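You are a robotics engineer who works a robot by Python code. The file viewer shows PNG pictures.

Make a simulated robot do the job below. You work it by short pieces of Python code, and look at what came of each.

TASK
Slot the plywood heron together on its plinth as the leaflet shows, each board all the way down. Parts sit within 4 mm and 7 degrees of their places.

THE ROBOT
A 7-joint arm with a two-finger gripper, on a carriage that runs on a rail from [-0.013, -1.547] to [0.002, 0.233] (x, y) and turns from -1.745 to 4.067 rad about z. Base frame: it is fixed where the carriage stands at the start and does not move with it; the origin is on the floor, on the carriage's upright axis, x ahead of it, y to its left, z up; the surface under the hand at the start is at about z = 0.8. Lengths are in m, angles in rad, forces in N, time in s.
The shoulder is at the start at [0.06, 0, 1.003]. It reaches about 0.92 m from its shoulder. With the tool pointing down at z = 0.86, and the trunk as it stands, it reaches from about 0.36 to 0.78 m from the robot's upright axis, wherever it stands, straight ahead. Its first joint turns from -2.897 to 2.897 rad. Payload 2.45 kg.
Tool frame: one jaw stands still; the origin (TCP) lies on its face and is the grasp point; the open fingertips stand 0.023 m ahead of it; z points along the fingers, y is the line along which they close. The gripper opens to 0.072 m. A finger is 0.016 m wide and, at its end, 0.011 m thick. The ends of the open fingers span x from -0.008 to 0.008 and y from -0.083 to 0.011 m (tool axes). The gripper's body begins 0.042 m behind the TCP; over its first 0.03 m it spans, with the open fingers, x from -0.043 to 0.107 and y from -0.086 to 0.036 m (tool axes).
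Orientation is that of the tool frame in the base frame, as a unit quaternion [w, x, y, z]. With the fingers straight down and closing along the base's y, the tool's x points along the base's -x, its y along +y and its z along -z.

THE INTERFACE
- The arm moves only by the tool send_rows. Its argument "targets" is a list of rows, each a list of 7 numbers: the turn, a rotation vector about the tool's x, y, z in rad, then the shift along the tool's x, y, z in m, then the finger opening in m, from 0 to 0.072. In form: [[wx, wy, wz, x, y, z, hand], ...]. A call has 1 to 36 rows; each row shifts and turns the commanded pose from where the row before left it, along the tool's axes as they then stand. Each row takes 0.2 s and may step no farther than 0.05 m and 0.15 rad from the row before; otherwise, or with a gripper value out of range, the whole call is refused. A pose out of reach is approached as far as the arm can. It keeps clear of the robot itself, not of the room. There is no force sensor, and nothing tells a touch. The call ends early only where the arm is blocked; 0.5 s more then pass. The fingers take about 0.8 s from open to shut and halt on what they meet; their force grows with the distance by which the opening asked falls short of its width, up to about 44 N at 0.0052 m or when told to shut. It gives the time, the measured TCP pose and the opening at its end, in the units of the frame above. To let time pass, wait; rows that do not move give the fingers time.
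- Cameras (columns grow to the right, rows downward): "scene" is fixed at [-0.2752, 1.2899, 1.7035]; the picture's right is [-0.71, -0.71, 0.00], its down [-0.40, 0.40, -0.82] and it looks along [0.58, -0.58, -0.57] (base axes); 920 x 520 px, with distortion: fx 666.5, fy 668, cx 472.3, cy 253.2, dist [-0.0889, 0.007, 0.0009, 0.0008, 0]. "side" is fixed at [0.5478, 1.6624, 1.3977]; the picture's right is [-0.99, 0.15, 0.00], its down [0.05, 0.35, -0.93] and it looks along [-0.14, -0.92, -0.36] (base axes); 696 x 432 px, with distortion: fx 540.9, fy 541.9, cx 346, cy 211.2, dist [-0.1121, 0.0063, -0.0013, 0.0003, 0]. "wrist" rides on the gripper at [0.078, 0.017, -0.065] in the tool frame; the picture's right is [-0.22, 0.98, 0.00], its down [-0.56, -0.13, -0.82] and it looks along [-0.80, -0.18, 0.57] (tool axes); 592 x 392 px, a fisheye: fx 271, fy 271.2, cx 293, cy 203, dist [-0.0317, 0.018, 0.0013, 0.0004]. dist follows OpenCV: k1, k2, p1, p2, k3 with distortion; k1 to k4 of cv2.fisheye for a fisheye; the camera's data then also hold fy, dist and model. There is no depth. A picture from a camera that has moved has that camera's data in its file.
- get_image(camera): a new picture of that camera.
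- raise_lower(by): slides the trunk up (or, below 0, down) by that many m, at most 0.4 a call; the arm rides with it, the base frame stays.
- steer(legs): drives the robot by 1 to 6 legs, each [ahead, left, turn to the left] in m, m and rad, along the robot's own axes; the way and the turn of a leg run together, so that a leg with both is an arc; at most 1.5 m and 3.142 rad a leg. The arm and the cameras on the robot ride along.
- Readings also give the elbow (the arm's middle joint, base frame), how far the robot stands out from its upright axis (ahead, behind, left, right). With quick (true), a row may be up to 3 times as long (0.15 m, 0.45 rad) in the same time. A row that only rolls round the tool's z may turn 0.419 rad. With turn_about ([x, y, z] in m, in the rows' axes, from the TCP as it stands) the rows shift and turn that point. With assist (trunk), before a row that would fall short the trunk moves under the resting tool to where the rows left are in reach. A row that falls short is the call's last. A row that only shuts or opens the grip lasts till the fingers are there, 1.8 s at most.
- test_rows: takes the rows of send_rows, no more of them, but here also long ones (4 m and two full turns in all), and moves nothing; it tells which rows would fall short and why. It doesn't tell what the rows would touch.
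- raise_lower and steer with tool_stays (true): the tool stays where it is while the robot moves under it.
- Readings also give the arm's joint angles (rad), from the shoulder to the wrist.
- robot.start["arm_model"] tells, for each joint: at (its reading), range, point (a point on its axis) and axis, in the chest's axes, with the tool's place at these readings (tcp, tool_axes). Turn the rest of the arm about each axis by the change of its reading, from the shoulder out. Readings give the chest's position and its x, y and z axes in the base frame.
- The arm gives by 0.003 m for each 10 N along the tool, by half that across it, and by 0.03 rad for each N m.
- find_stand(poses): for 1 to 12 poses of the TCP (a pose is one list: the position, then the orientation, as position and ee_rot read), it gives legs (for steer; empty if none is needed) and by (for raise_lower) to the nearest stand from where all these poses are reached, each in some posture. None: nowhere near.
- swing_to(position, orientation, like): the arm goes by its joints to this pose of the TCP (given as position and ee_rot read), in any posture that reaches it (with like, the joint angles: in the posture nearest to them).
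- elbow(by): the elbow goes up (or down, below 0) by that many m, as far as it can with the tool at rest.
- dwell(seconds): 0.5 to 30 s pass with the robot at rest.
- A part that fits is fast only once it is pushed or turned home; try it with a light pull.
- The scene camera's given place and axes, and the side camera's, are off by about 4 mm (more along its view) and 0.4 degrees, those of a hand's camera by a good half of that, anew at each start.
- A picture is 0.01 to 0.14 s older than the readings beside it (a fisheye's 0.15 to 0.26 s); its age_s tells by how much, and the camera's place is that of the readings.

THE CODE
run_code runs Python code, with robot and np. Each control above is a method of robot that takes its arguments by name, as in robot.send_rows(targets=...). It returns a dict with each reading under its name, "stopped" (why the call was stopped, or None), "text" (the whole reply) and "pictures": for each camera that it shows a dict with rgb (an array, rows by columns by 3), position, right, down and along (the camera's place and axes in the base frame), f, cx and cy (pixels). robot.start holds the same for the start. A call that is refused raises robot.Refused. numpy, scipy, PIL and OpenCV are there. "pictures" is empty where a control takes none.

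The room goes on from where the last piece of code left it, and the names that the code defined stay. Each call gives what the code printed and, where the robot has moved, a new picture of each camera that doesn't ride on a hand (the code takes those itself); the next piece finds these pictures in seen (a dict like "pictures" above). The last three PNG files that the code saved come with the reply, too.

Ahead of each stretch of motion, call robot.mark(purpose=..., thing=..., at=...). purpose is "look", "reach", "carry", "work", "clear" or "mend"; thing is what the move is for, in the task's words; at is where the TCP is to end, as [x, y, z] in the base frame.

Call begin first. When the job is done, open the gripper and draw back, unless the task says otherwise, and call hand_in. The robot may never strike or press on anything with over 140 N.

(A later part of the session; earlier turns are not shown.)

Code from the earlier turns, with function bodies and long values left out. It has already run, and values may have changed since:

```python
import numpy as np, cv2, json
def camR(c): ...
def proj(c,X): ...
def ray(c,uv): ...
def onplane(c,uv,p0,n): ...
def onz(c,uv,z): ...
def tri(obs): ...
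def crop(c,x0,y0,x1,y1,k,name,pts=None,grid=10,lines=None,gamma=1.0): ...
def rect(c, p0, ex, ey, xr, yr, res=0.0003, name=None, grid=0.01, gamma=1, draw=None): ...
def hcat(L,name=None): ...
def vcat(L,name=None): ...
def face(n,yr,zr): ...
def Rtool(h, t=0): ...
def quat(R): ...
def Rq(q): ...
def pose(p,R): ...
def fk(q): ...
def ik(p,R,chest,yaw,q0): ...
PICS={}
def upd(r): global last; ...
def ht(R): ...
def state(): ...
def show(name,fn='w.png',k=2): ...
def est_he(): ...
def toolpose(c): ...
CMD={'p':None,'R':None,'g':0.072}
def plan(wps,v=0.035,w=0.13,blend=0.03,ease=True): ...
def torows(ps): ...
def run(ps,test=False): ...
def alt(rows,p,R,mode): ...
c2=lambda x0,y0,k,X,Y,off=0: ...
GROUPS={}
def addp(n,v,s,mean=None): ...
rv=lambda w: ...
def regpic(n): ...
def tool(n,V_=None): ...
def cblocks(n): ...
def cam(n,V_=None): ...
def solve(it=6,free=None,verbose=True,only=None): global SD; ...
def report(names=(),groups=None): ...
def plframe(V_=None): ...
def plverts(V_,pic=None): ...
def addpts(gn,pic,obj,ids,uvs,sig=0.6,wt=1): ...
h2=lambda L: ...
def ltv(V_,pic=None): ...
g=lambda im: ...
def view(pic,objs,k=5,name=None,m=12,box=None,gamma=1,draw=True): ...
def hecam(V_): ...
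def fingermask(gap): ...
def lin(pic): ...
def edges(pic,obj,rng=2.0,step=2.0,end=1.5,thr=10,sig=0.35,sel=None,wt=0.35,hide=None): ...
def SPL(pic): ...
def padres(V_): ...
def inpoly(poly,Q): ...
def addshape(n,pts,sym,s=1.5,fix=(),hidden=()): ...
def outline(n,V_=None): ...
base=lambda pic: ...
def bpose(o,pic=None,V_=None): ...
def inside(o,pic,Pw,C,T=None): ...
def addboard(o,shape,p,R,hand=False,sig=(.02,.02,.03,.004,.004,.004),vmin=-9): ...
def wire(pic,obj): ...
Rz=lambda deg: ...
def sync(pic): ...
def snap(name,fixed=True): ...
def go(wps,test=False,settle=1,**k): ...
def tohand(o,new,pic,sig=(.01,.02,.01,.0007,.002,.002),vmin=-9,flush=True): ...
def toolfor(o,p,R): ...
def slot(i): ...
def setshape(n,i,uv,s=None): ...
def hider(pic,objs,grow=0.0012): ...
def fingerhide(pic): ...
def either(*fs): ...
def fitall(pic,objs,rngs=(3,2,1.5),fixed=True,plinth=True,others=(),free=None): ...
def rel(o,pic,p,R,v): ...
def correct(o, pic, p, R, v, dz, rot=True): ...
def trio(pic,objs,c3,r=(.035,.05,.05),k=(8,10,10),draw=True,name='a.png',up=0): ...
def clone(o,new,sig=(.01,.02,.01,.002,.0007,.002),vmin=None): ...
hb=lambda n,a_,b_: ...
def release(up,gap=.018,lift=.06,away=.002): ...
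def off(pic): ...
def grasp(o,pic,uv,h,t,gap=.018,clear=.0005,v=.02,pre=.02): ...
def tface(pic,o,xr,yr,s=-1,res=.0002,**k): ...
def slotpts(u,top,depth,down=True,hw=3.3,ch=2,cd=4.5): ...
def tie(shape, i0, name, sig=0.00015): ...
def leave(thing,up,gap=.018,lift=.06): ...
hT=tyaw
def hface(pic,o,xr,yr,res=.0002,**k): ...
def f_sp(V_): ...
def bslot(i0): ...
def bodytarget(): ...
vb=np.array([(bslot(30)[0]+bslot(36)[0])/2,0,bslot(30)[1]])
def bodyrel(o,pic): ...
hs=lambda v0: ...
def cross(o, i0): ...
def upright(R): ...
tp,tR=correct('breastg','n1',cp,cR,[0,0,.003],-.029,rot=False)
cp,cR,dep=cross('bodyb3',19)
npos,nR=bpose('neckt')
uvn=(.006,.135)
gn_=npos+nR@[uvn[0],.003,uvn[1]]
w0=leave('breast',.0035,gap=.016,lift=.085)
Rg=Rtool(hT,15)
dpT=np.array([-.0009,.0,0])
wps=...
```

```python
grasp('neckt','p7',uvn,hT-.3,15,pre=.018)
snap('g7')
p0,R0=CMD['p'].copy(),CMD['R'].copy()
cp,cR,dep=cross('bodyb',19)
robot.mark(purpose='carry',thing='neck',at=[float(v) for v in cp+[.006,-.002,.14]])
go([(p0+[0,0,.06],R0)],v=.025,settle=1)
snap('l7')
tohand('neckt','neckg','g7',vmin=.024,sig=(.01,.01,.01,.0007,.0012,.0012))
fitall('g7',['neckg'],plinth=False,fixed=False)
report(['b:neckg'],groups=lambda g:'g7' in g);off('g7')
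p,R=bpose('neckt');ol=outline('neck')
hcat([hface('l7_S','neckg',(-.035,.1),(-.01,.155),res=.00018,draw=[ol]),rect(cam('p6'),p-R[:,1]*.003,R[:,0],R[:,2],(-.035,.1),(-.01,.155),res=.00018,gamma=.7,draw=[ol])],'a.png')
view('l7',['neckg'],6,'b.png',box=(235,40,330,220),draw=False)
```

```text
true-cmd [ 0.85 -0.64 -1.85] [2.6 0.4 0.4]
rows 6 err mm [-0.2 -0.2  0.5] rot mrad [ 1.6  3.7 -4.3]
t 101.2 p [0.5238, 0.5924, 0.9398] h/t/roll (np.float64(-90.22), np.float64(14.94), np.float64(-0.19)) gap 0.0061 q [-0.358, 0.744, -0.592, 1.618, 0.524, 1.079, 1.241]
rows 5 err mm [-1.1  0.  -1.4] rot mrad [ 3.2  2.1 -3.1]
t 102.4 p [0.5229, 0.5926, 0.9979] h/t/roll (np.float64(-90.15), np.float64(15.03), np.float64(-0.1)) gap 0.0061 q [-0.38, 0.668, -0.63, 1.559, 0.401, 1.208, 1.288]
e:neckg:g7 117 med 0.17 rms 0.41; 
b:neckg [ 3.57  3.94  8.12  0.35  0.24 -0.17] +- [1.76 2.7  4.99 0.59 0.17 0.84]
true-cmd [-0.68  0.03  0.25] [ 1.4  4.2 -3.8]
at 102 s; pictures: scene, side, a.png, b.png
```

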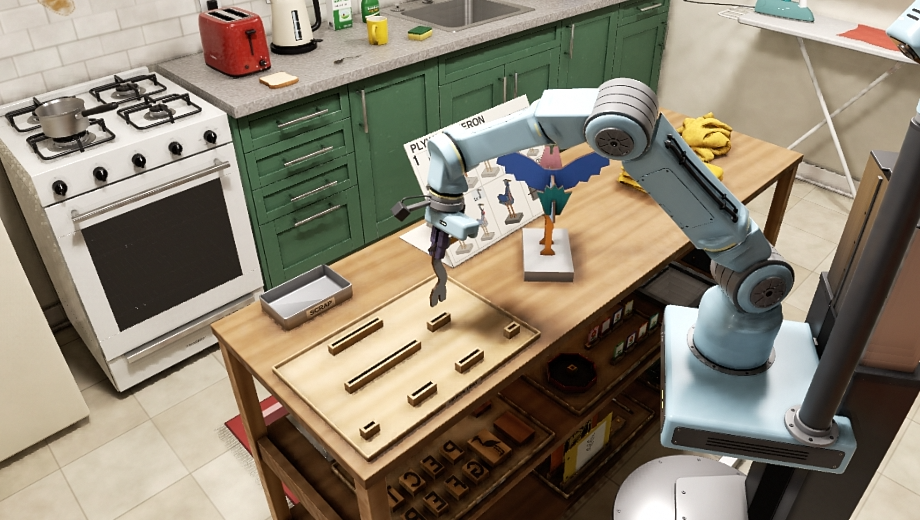

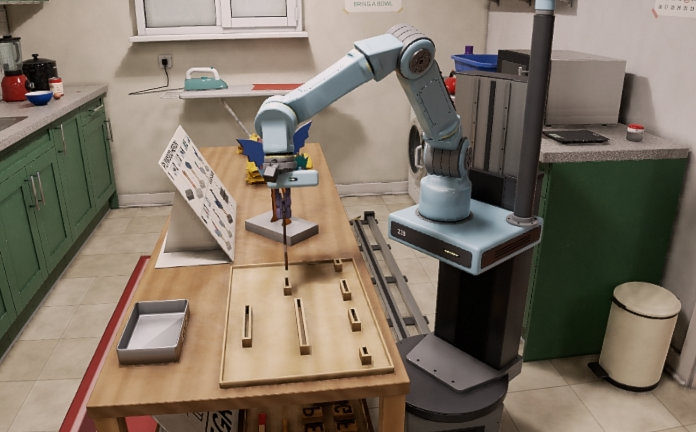

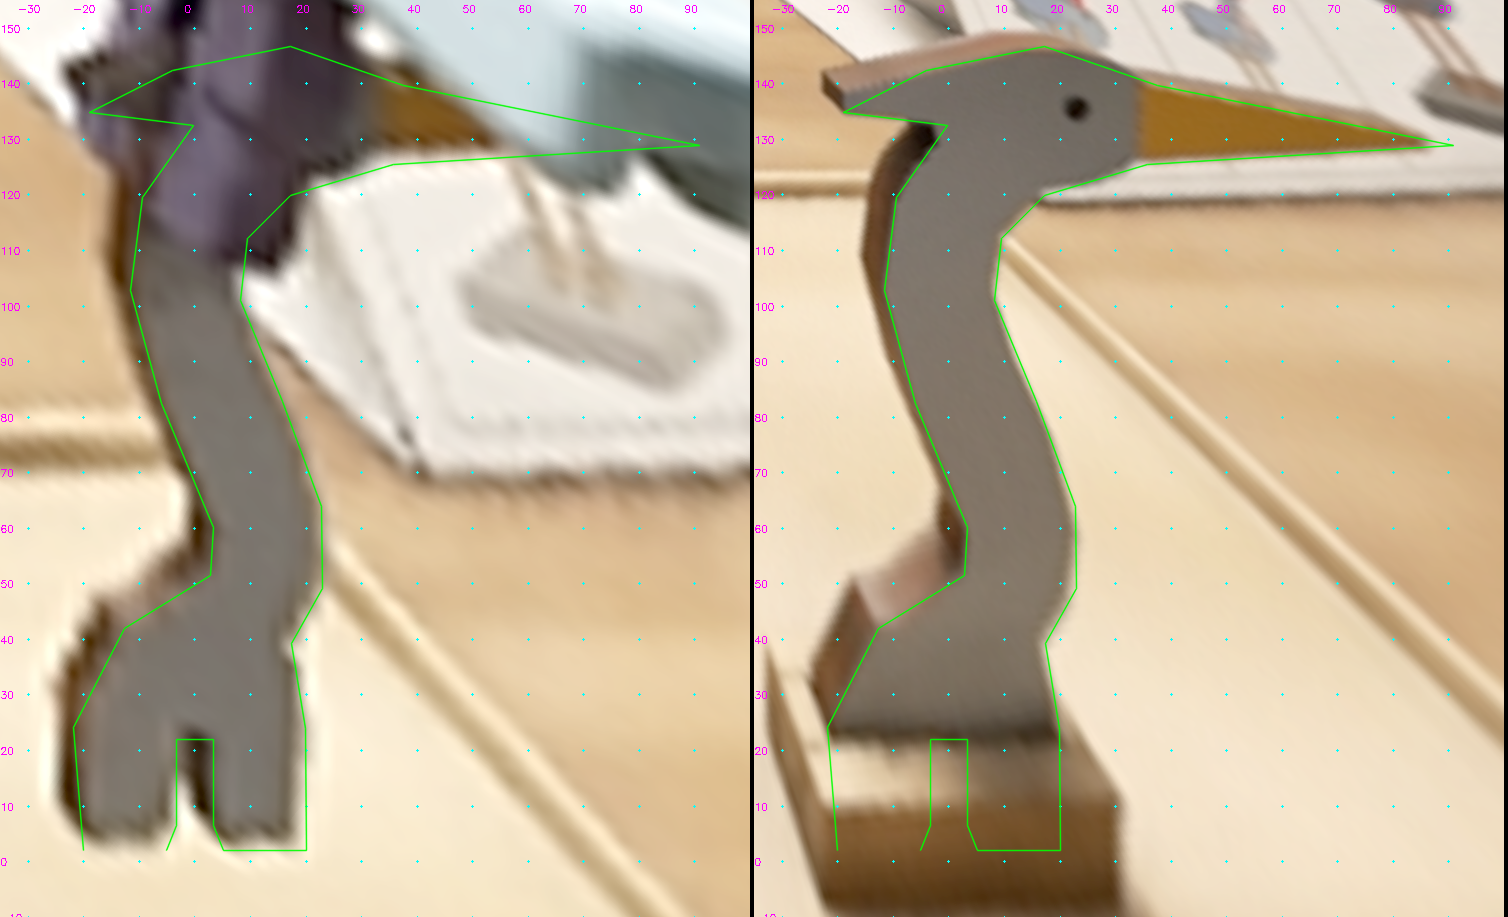

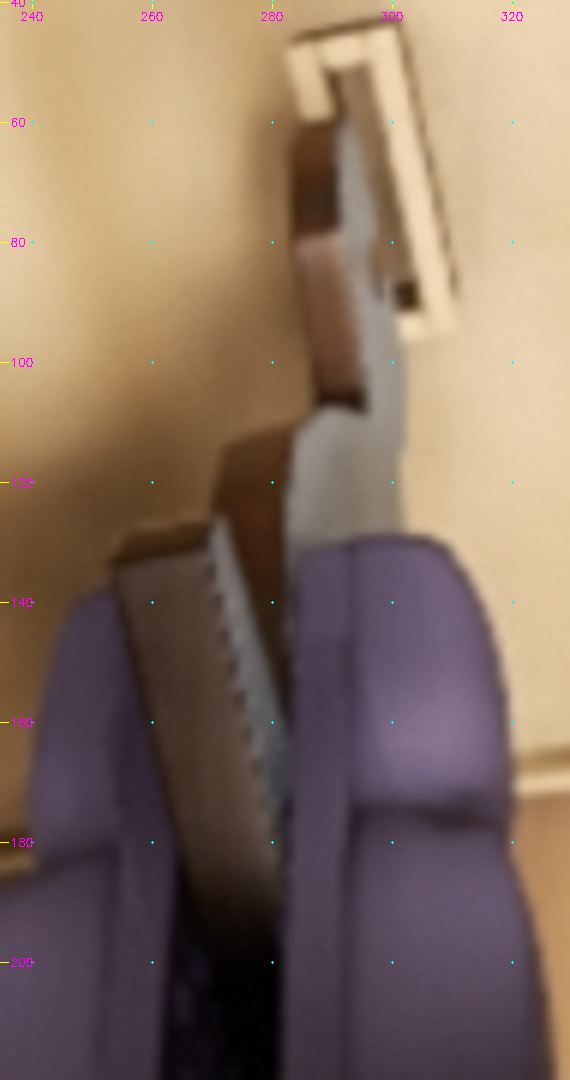

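```python
for k in [k for k in GROUPS if k.startswith(('e:neckt','e:neckg')) or k=='tie:n']: del GROUPS[k]
npts=np.array([(-20.5,3),(-20.5,24),(-12.5,42),(3,51),(3,60),(-5.7,82),(-11.3,103),(-9.5,119),(-2.5,132),(-18,134),(-19.5,137.5),(-2,142.5),(17,146.5),(35,140),(87,130),(87,128.5),(35,126),(17.5,120),(9.5,112),(8.3,101),(16,83),(23,63.5),(22.7,49),(17.3,39),(19,24),(19,3)]+slotpts(-.7,3,20,False),float)
addshape('neck2',npts,False,s=1.2);tie('neck2',26,'n2')
p,R=bpose('neckt');addboard('neckt2','neck2',p,R,sig=(.005,.001,.005,.002,.002,.0007),vmin=.024)
p,R=bpose('neckg');addboard('neckg2','neck2',p,R,hand=True,sig=(.01,.01,.01,.0012,.0007,.0012))
for rg in(2,1.5,1.2):
    for n in ['j3_S','w2','w3','w4','p2','p4','p6','p7']: edges(n,'neckt2',rng=rg*(.6 if n[-2]=='_' else 1),step=1.5,end=1.0)
    edges('l7','neckg2',rng=rg,step=1.5,end=1);edges('l7_S','neckg2',rng=rg*.7,step=1.2,end=.8,hide=fingerhide('l7_S'))
    solve(2)
report(['b:neckg2','p:l7'],groups=lambda g:'neckt2' in g or 'neckg2' in g);print((outline('neck2')*1000).round(1).tolist())
p_=outline('neck2')[26:32];vn=np.array([p_[:,0].mean(),0,p_[0,1]]);print(vn,p_[2,1])
cp,cR,dep=cross('bodyb',19)
addboard('breasts','breast',cp-cR@[0,0,.0205+.0232],cR,sig=(.03,.03,.03,.002,.002,.001))
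def ncross(o):
    p,R=bpose(o);ol=outline('breast');return p+R@[0,0,ol[2,1]],R@Rz(90),ol[2,1]-ol[0,1]
np_,nR_,nd=ncross('breasts');print(np_,nd)
dpP=np.array([-.0012,-.0008,-.0012]);dRP=rv([.003,.003,-.006])
nU=upright(nR_)
tp,tR=toolfor('neckg2',np_-nU@vn+[0,0,.007],nU);tp=tp-dpP;tR=dRP.T@tR
p0,R0=CMD['p'].copy(),CMD['R'].copy()
wps=[(p0+[0,-.025,.10],R0),(np.array([.515,.45,1.215]),Rtool(-72,15)),(tp+[-.015,.03,.04],tR),(tp,tR)]
print(tp);go(wps,v=.036,blend=.018,test=True)
hcat([view('l7_S',['neckg2'],10,m=6,gamma=.8),view('l7',['neckg2'],6,box=(235,40,330,220),gamma=.8)],'a.png')
```

```text
e:neckt2:j3_S 144 med 0.14 rms 0.24; e:neckt2:w2 197 med 0.20 rms 0.39; e:neckt2:w3 276 med 0.19 rms 0.41; e:neckt2:w4 132 med 0.17 rms 0.45; e:neckt2:p2 156 med 0.12 rms 0.24; e:neckt2:p4 287 med 0.12 rms 0.26; e:neckt2:p6 480 med 0.16 rms 0.34; e:neckt2:p7 198 med 0.20 rms 0.35; e:neckg2:l7 164 med 0.18 rms 0.32; e:neckg2:l7_S 137 med 0.12 rms 0.23; 
b:neckg2 [-2.45 -6.09 -2.89 -0.43 -0.21 -0.22] +- [1.22 2.09 3.73 0.41 0.15 0.57]
p:l7 [ 0.07 -0.12  0.02  0.06 -0.17  0.18] +- [1.16 1.16 1.2  0.48 0.37 0.5 ]
[[-20.2, 2.8], [-21.6, 25.0], [-12.9, 42.1], [2.5, 51.8], [3.3, 59.5], [-6.2, 82.7], [-11.7, 103.3], [-9.6, 119.2], [-0.3, 132.9], [-18.5, 134.3], [-20.0, 138.3], [-2.0, 142.6], [17.7, 146.9], [37.5, 139.7], [86.9, 130.2], [87.1, 127.8], [36.0, 125.6], [16.8, 119.6], [9.5, 112.3], [7.9, 101.2], [15.7, 82.4], [22.8, 62.4], [22.4, 48.8], [17.2, 38.7], [19.6, 24.2], [17.9, 2.8], [4.5, 2.6], [2.5, 7.1], [2.5, 23.3], [-4.0, 23.3], [-4.0, 7.1], [-5.9, 2.6]]
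[-0.0007356   0.          0.00261335] 0.023268821186495186
[0.56068802 0.21275163 1.06248834] 0.02061247888293792
[0.56836921 0.21113704 1.20480929]
18 every row is in reach
at 102 s; pictures: scene, side, a.png
```

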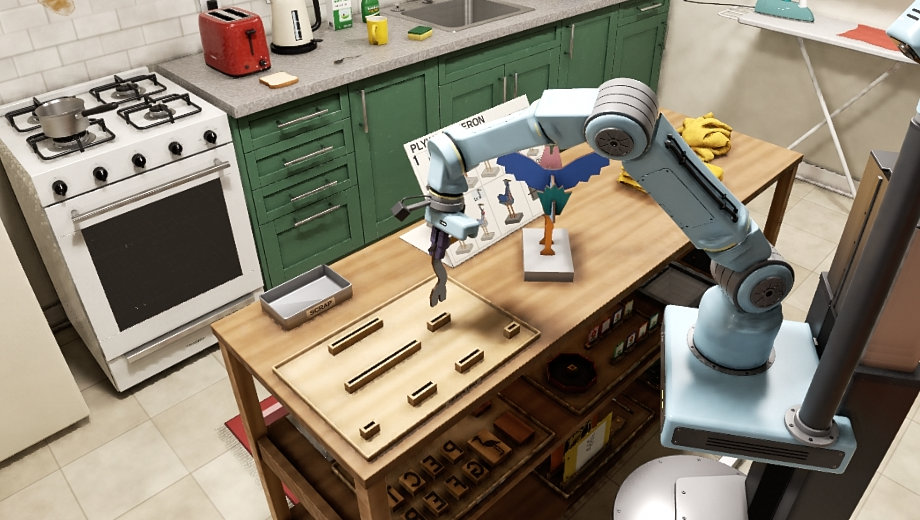

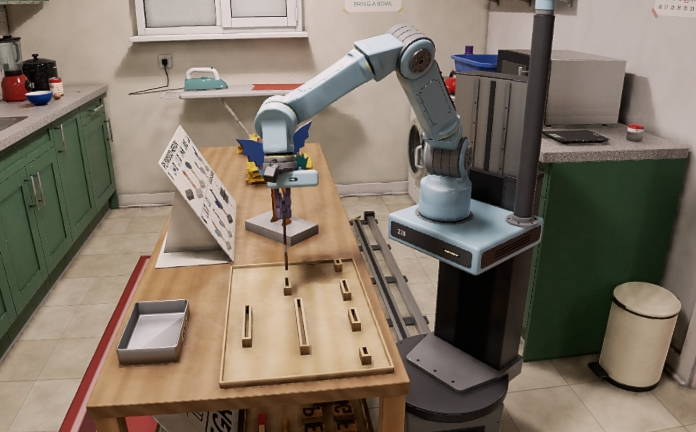

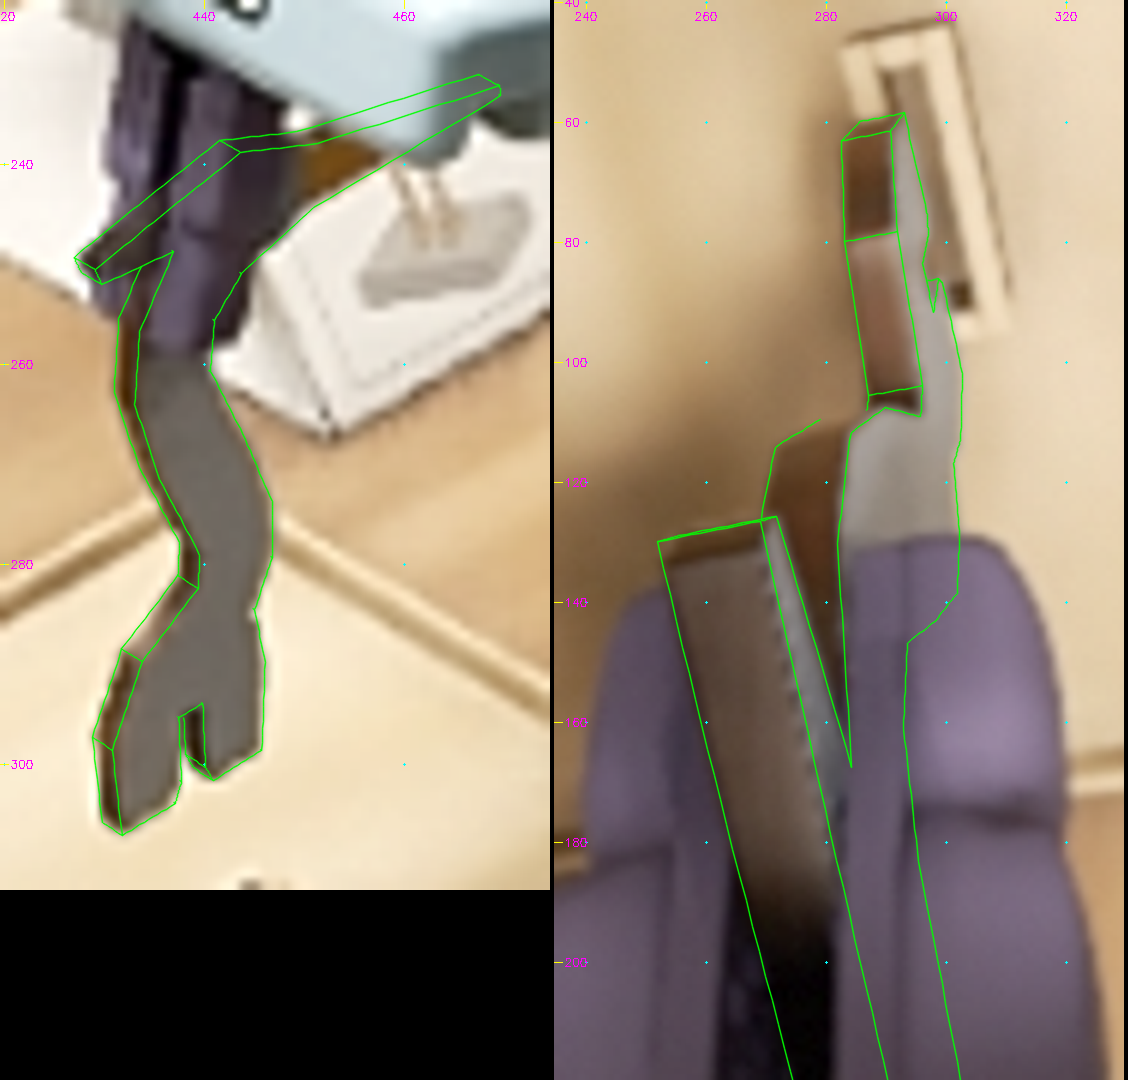

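```python
go(wps,v=.036,blend=.018,settle=2)
snap('q1');show('q1','a.png')
clone('bodyb','bodyq',sig=(.02,.03,.02,.002,.0015,.001));clone('wingss','wingsq',sig=(.02,.02,.02,.002,.002,.001));clone('tailb','tailq',sig=(.03,.03,.03,.002,.002,.002))
fitall('q1',['neckg2','breasts','bodyq','wingsq','tailq'],others=['leg1w','leg2w'],rngs=(4,3,2,1.5))
report(['b:neckg2','b:breasts','b:bodyq','p:q1'],groups=lambda g:'q1' in g)
p_=outline('neck2')[26:32];vn=np.array([p_[:,0].mean(),0,p_[0,1]])
np_,nR_,nd=ncross('breasts');print(np_,nd)
rel('neckg2','q1',np_,nR_,vn);off('q1')
print('body');rel('bodyq',None,*bodytarget(),vb)
print('breast');rel('breasts',None,*cross('bodyq',19)[:2],[0,0,.003])
vcat([trio('q1',['neckg2','breasts'],np_,r=(.033,.05,.06),k=(6,10,10),draw=dr,name=None) for dr in(True,False)],'b.png')
```

```text
rows 19 err mm [-1.3  0.7 -1.1] rot mrad [1.6 3.  1.5]
t 106.3 p [0.5671, 0.2118, 1.2037] h/t/roll (np.float64(-46.96), np.float64(14.99), np.float64(-0.12)) gap 0.0061 q [0.482, 0.529, -0.435, 1.068, -0.482, 2.281, -0.288]
e:plinth:q1 31 med 0.08 rms 0.12; e:neckg2:q1 165 med 0.21 rms 0.35; e:breasts:q1 78 med 0.17 rms 0.34; e:bodyq:q1 94 med 0.10 rms 0.27; e:wingsq:q1 511 med 0.24 rms 0.43; e:plinth:q1_S 82 med 0.12 rms 0.15; e:neckg2:q1_S 88 med 0.28 rms 0.39; e:breasts:q1_S 60 med 0.17 rms 0.27; e:bodyq:q1_S 46 med 0.24 rms 0.35; e:wingsq:q1_S 214 med 0.12 rms 0.26; e:tailq:q1_S 86 med 0.17 rms 0.30; e:plinth:q1_D 67 med 0.06 rms 0.13; e:neckg2:q1_D 92 med 0.12 rms 0.20; e:breasts:q1_D 18 med 0.15 rms 0.25; e:bodyq:q1_D 63 med 0.11 rms 0.28; e:wingsq:q1_D 145 med 0.16 rms 0.27; e:tailq:q1_D 62 med 0.17 rms 0.28; 
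b:neckg2 [-3.54 -6.62 -0.15 -0.39 -0.28 -0.27] +- [0.96 1.81 2.82 0.34 0.13 0.43]
b:breasts [ 4.67 -3.02 -4.47 -0.   -0.61  0.29] +- [3.15 5.57 5.84 0.35 0.39 0.56]
b:bodyq [-2.33  2.08 -2.74 -0.17 -0.23 -0.43] +- [2.23 5.5  2.02 0.36 0.4  0.41]
p:q1 [ 0.59 -0.08  0.18  0.    0.81 -0.23] +- [0.9  0.83 1.03 0.26 0.3  0.35]
[0.56059894 0.21263711 1.06285982] 0.020639360587696914
point off (along, across, up) mm [-1.11  1.01  5.82] turn mrad [ 0.1 -0.  13.9]
true-cmd [-1.34  0.61 -2.02] [3.  1.7 0.7]
body
point off (along, across, up) mm [-1.6e-01  2.0e-02 -4.3e+01] turn mrad [0.4 5.4 3.7]
breast
point off (along, across, up) mm [  0.05   0.28 -39.82] turn mrad [ 6.8 -0.7 -1.7]
at 106 s; pictures: scene, side, a.png, b.png
```

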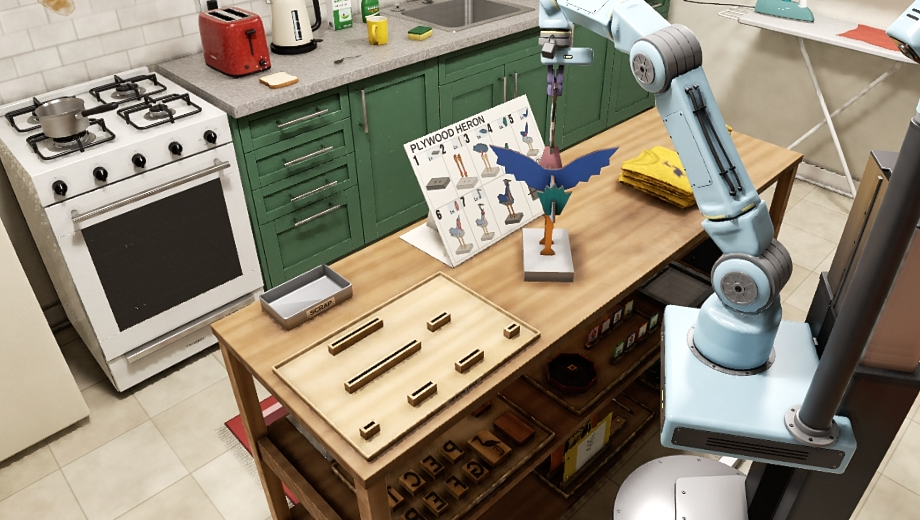

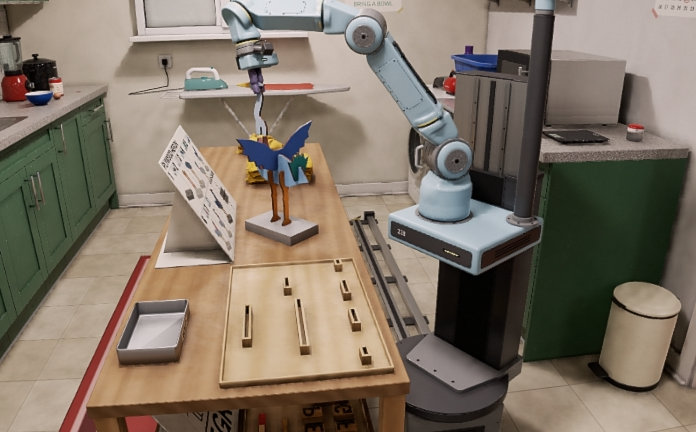

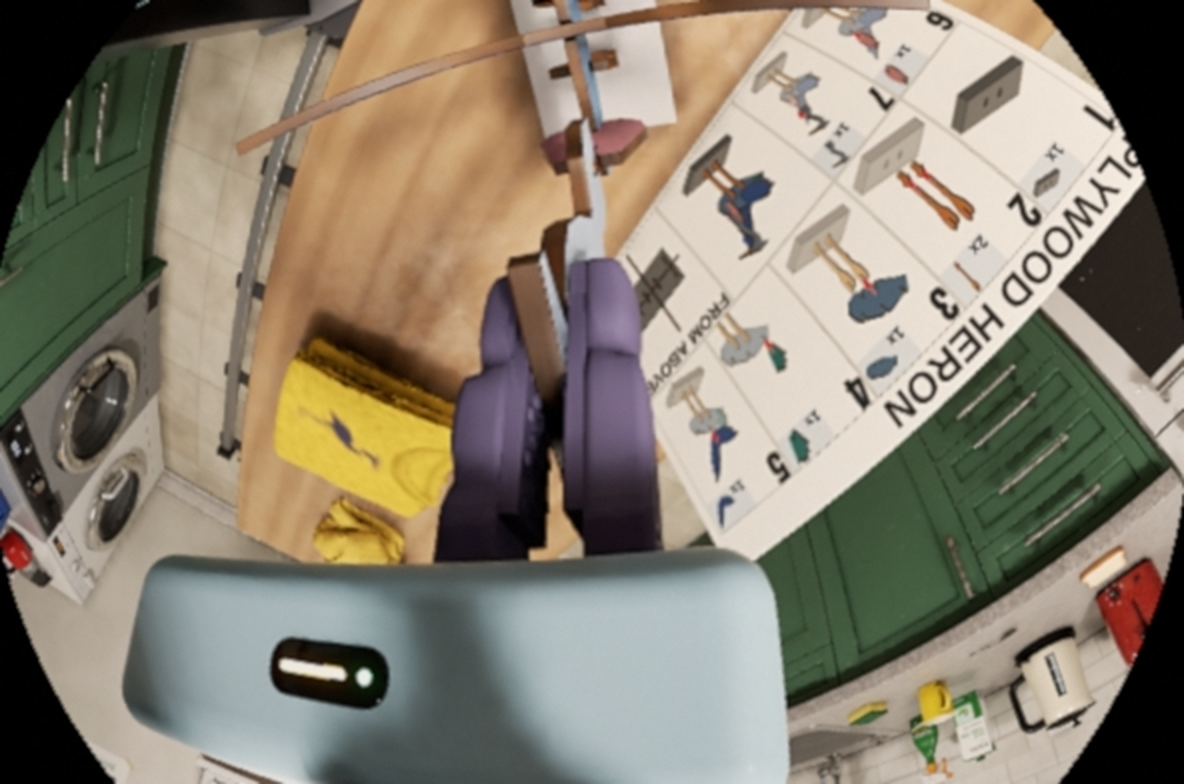

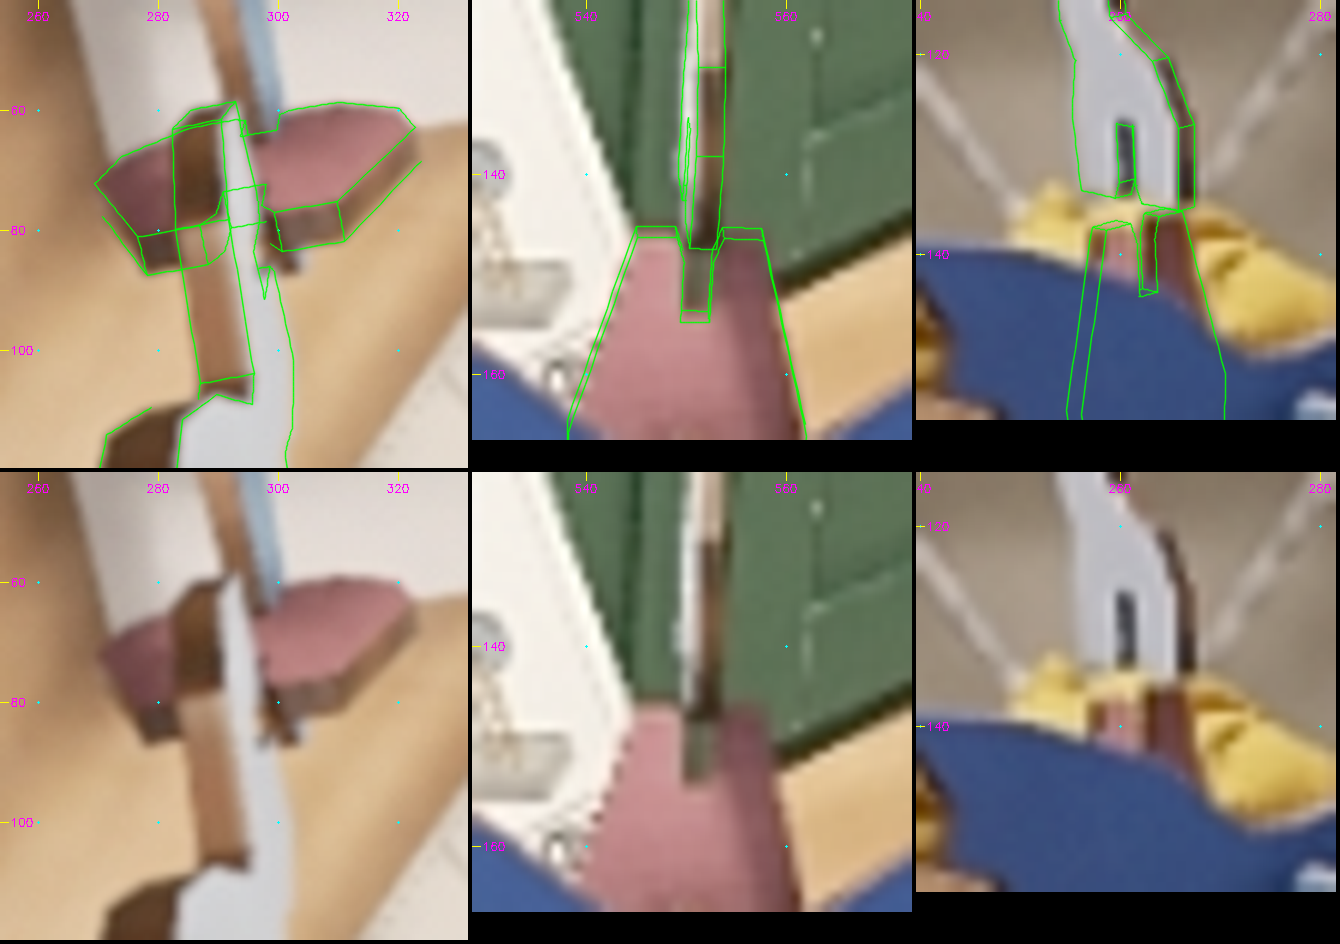

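```python
tp,tR=correct('neckg2','q1',np_,nR_,vn,-.029,rot=False)
go([(tp+[0,0,.027],tR),(tp,tR)],v=.007,blend=.002,settle=1)
snap('q2');clone('neckg2','neckh',sig=(.005,.01,.005,.0007,.0004,.0007));clone('breasts','breasts2',sig=(.02,.02,.02,.0015,.0015,.001))
fitall('q2',['neckh','breasts2'],others=['leg1w','leg2w','tailq','wingsq','bodyq'],rngs=(3,2,1.5))
report(['b:neckh','b:breasts2','p:q2'],groups=lambda g:'q2' in g)
np_,nR_,nd=ncross('breasts2')
rel('neckh','q2',np_,nR_,vn);off('q2')
vcat([trio('q2',['neckh','breasts2'],np_,r=(.033,.05,.06),k=(5,10,10),draw=dr,name=None) for dr in(True,False)],'b.png')
```

```text
rows 8 err mm [-0.8  1.9 -0.2] rot mrad [1.6 3.  1.5]
t 108.1 p [0.5676, 0.2115, 1.1698] h/t/roll (np.float64(-46.96), np.float64(14.99), np.float64(-0.12)) gap 0.0061 q [0.438, 0.532, -0.492, 1.18, -0.365, 2.126, -0.237]
e:plinth:q2 31 med 0.10 rms 0.15; e:neckh:q2 148 med 0.15 rms 0.39; e:breasts2:q2 106 med 0.21 rms 0.41; e:plinth:q2_S 82 med 0.11 rms 0.15; e:neckh:q2_S 72 med 0.26 rms 0.37; e:breasts2:q2_S 53 med 0.13 rms 0.27; e:plinth:q2_D 67 med 0.07 rms 0.13; e:neckh:q2_D 84 med 0.12 rms 0.22; e:breasts2:q2_D 9 med 0.29 rms 0.31; 
b:neckh [-1.35 -1.36  0.11 -0.03 -0.11 -0.06] +- [1.14 1.9  3.15 0.33 0.14 0.43]
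b:breasts2 [ 0.54  7.3  -0.17  0.06  0.61  0.05] +- [2.84 4.2  4.89 0.31 0.37 0.55]
p:q2 [-0.12 -1.02 -0.05  0.36 -0.08  0.23] +- [0.93 0.86 1.16 0.26 0.33 0.42]
point off (along, across, up) mm [  0.66  -0.09 -27.6 ] turn mrad [-9.4 -1.8 14.3]
true-cmd [-1.21  0.63 -0.65] [1.7 1.7 0.8]
at 108 s; pictures: scene, side, b.png
```

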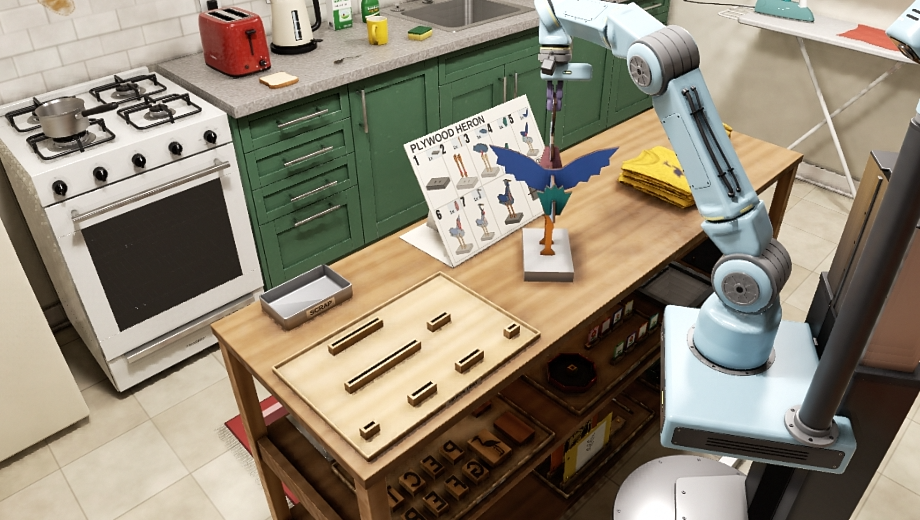

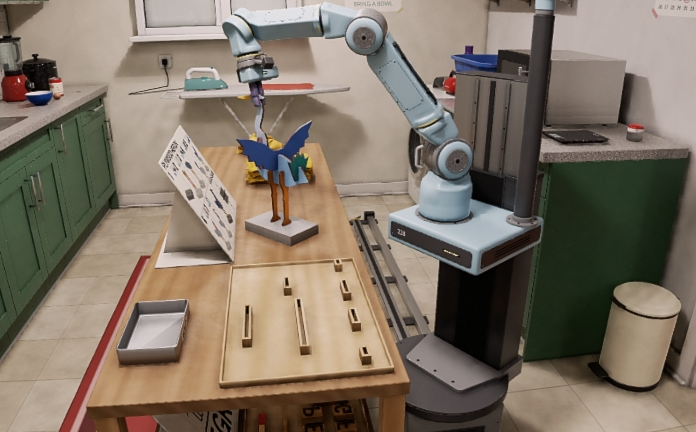

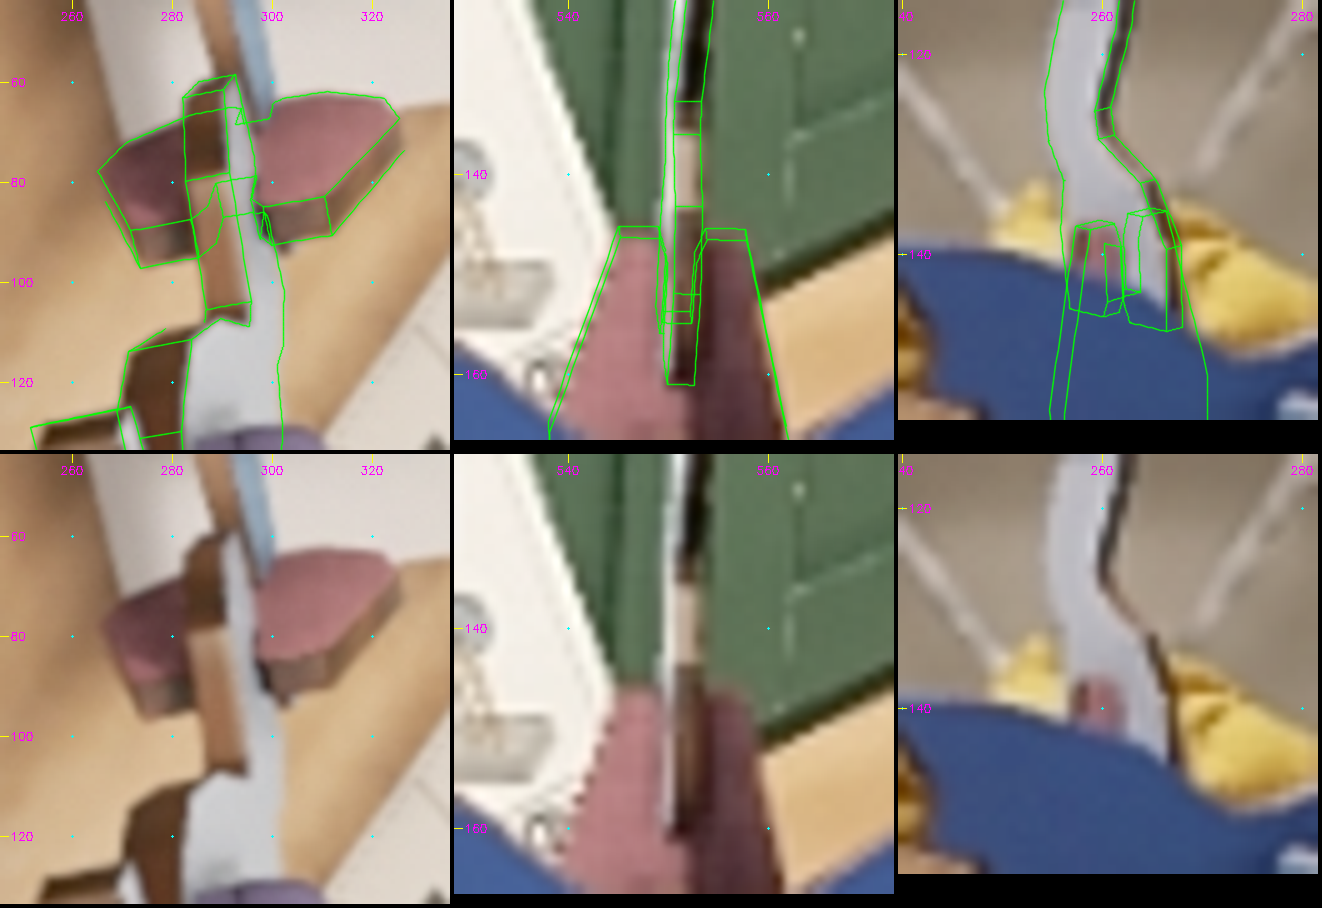

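```python
robot.mark(purpose='work',thing='neck',at=[float(v) for v in tool('q2')[0]-[0,0,.0133]])
go([(CMD['p']+[0,0,-.016],CMD['R'])],v=.005,settle=2)
snap('q3');clone('neckh','neckp',sig=(.005,.015,.005,.0007,.0004,.0007));clone('breasts2','breasts3',sig=(.03,.02,.02,.002,.002,.0015));clone('bodyq','bodyq3',sig=(.02,.03,.02,.002,.0015,.001));clone('wingsq','wingsq3',sig=(.03,.02,.02,.002,.002,.001));clone('tailq','tailq3',sig=(.03,.03,.03,.002,.002,.002))
fitall('q3',['neckp','breasts3','bodyq3','wingsq3','tailq3'],others=['leg1w','leg2w'],rngs=(4,3,2,1.5))
report(['b:neckp','b:breasts3','p:q3'],groups=lambda g:'q3' in g)
np_,nR_,nd=ncross('breasts3')
rel('neckp','q3',np_,nR_,vn);off('q3')
print('body');rel('bodyq3',None,*bodytarget(),vb)
print('breast');rel('breasts3',None,*cross('bodyq3',19)[:2],[0,0,.003])
vcat([trio('q3',['neckp','breasts3'],np_,r=(.033,.05,.06),k=(5,10,10),draw=dr,name=None) for dr in(True,False)],'b.png')
```

```text
rows 7 err mm [-1.1 -0.6  0.3] rot mrad [0.8 1.2 1.4]
t 109.6 p [0.5673, 0.209, 1.1543] h/t/roll (np.float64(-46.96), np.float64(14.88), np.float64(-0.07)) gap 0.0061 q [0.429, 0.534, -0.497, 1.227, -0.325, 2.058, -0.213]
e:plinth:q3 32 med 0.08 rms 0.12; e:neckp:q3 146 med 0.17 rms 0.42; e:breasts3:q3 123 med 0.13 rms 0.37; e:bodyq3:q3 89 med 0.17 rms 0.29; e:wingsq3:q3 318 med 0.26 rms 0.39; e:plinth:q3_S 82 med 0.11 rms 0.15; e:neckp:q3_S 68 med 0.26 rms 0.34; e:breasts3:q3_S 55 med 0.16 rms 0.30; e:bodyq3:q3_S 43 med 0.40 rms 0.45; e:wingsq3:q3_S 217 med 0.13 rms 0.26; e:tailq3:q3_S 81 med 0.14 rms 0.28; e:plinth:q3_D 67 med 0.07 rms 0.13; e:neckp:q3_D 74 med 0.15 rms 0.27; e:breasts3:q3_D 15 med 0.21 rms 0.24; e:bodyq3:q3_D 71 med 0.13 rms 0.25; e:wingsq3:q3_D 148 med 0.15 rms 0.25; e:tailq3:q3_D 62 med 0.17 rms 0.27; 
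b:neckp [-1.67 -1.34  0.08  0.26 -0.01 -0.55] +- [1.12 1.83 3.14 0.31 0.13 0.38]
b:breasts3 [-3.62 -2.75  1.61 -0.38 -0.89 -0.9 ] +- [2.59 3.46 4.36 0.27 0.32 0.55]
p:q3 [-0.35 -0.26 -0.55 -0.05  0.28  0.02] +- [0.9  0.83 1.03 0.24 0.28 0.3 ]
point off (along, across, up) mm [  0.66   0.1  -41.41] turn mrad [-6.6 -7.8 12.6]
true-cmd [-1.3  -0.26 -0.06] [ 2.1 -0.2  0.7]
body
point off (along, across, up) mm [ -1.72  -0.22 -42.19] turn mrad [ 4.4 35.8  0.6]
breast
point off (along, across, up) mm [ -0.09   0.83 -39.55] turn mrad [34.1 -0.2  3. ]
at 110 s; pictures: scene, side, b.png
```

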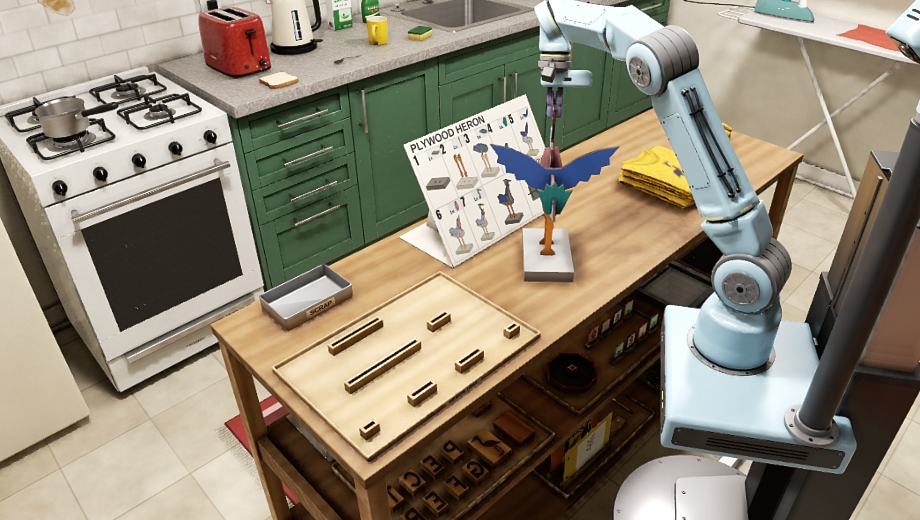

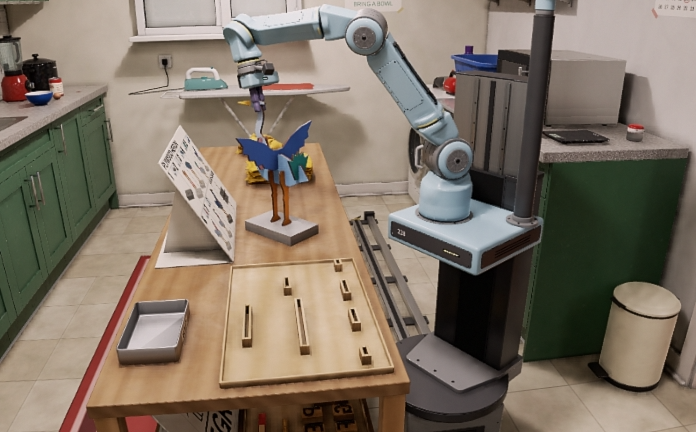

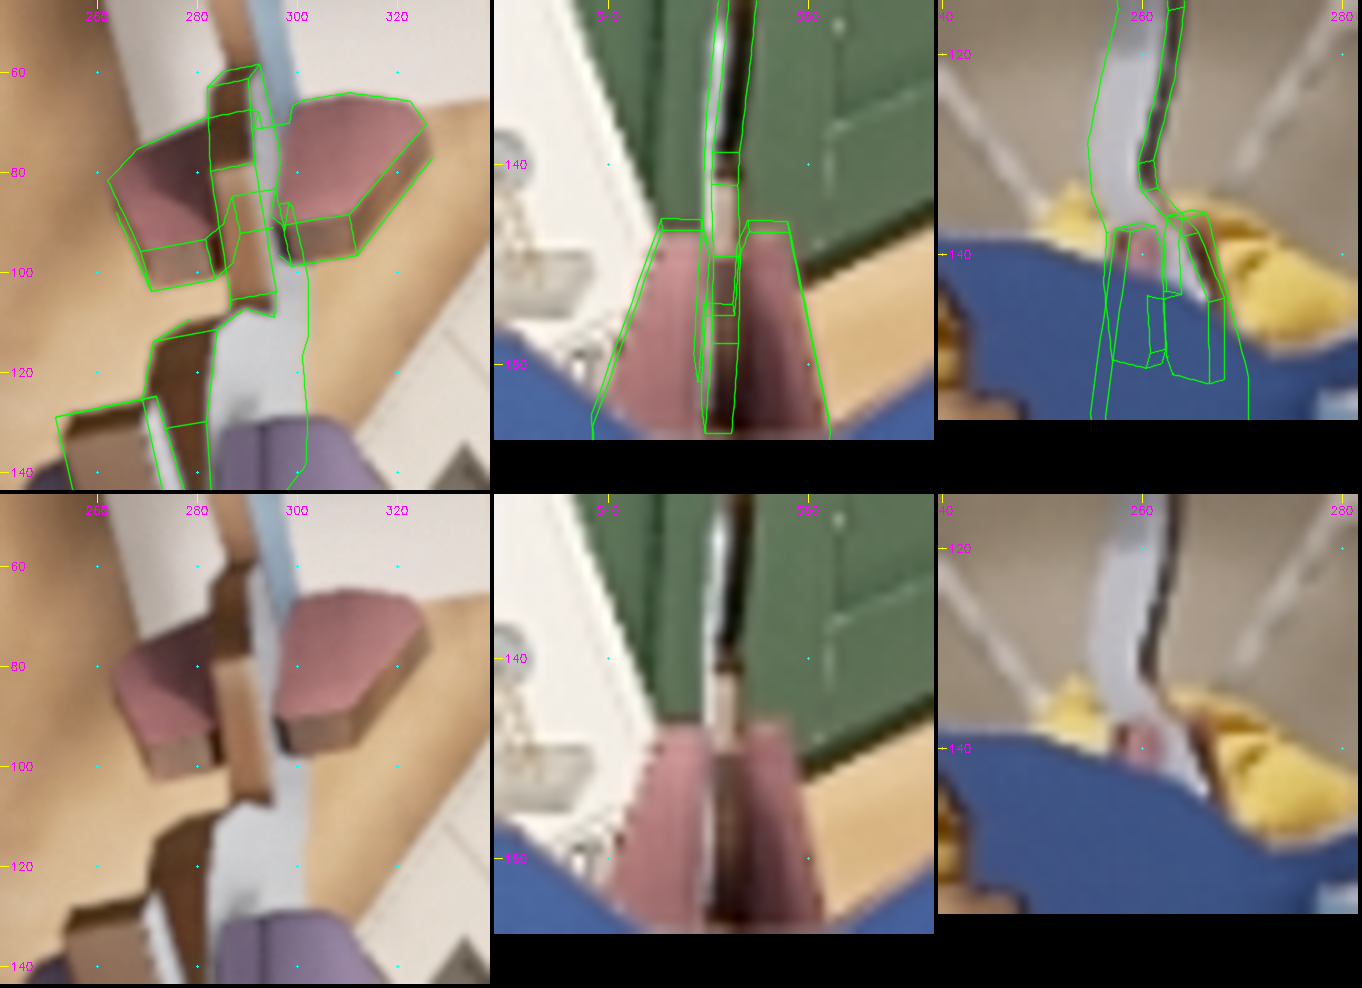

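```python
dpP=np.array([-.0013,0,0])
c0,Rc=CMD['p'].copy(),CMD['R'].copy();ny=Rc[:,1]
fin=np.array([.39,.21,1.23])
robot.mark(purpose='clear',thing='neck',at=[float(v) for v in fin])
ps,c1,Rc=release(.0022,.02)
wps=[(c1+[0,0,.006]+ny*.004,Rc,.022),(c1+[0,0,.058]+ny*.004,Rc,.04),(fin,Rtool(-25,10),.072)]
go(wps,v=.03,blend=.012,test=True)
run(ps)
go(wps,v=.03,blend=.012,settle=3)
snap('z1');show('z1','a.png')
hcat([crop(PICS['z1_S'],480,75,630,290,5,None,grid=0),crop(PICS['z1_D'],225,75,330,255,6,None,grid=0)],'b.png')
```

```text
12 every row is in reach
rows 2 err mm [ 0.  -0.7 -1.2] rot mrad [0.8 1.2 1.4]
t 110.3 p [0.5684, 0.2089, 1.155] h/t/roll (np.float64(-46.96), np.float64(14.88), np.float64(-0.07)) gap 0.02 q [0.429, 0.534, -0.497, 1.223, -0.326, 2.061, -0.213]
rows 14 err mm [ 0.9 -0.3 -0. ] rot mrad [ 5.2  4.9 -3.2]
t 113.2 p [0.3909, 0.2097, 1.23] h/t/roll (np.float64(-25.18), np.float64(10.38), np.float64(0.15)) gap 0.0709 q [0.326, 0.019, -0.422, 1.669, -0.602, 1.993, -0.408]
at 113 s; pictures: scene, side, a.png, b.png
```

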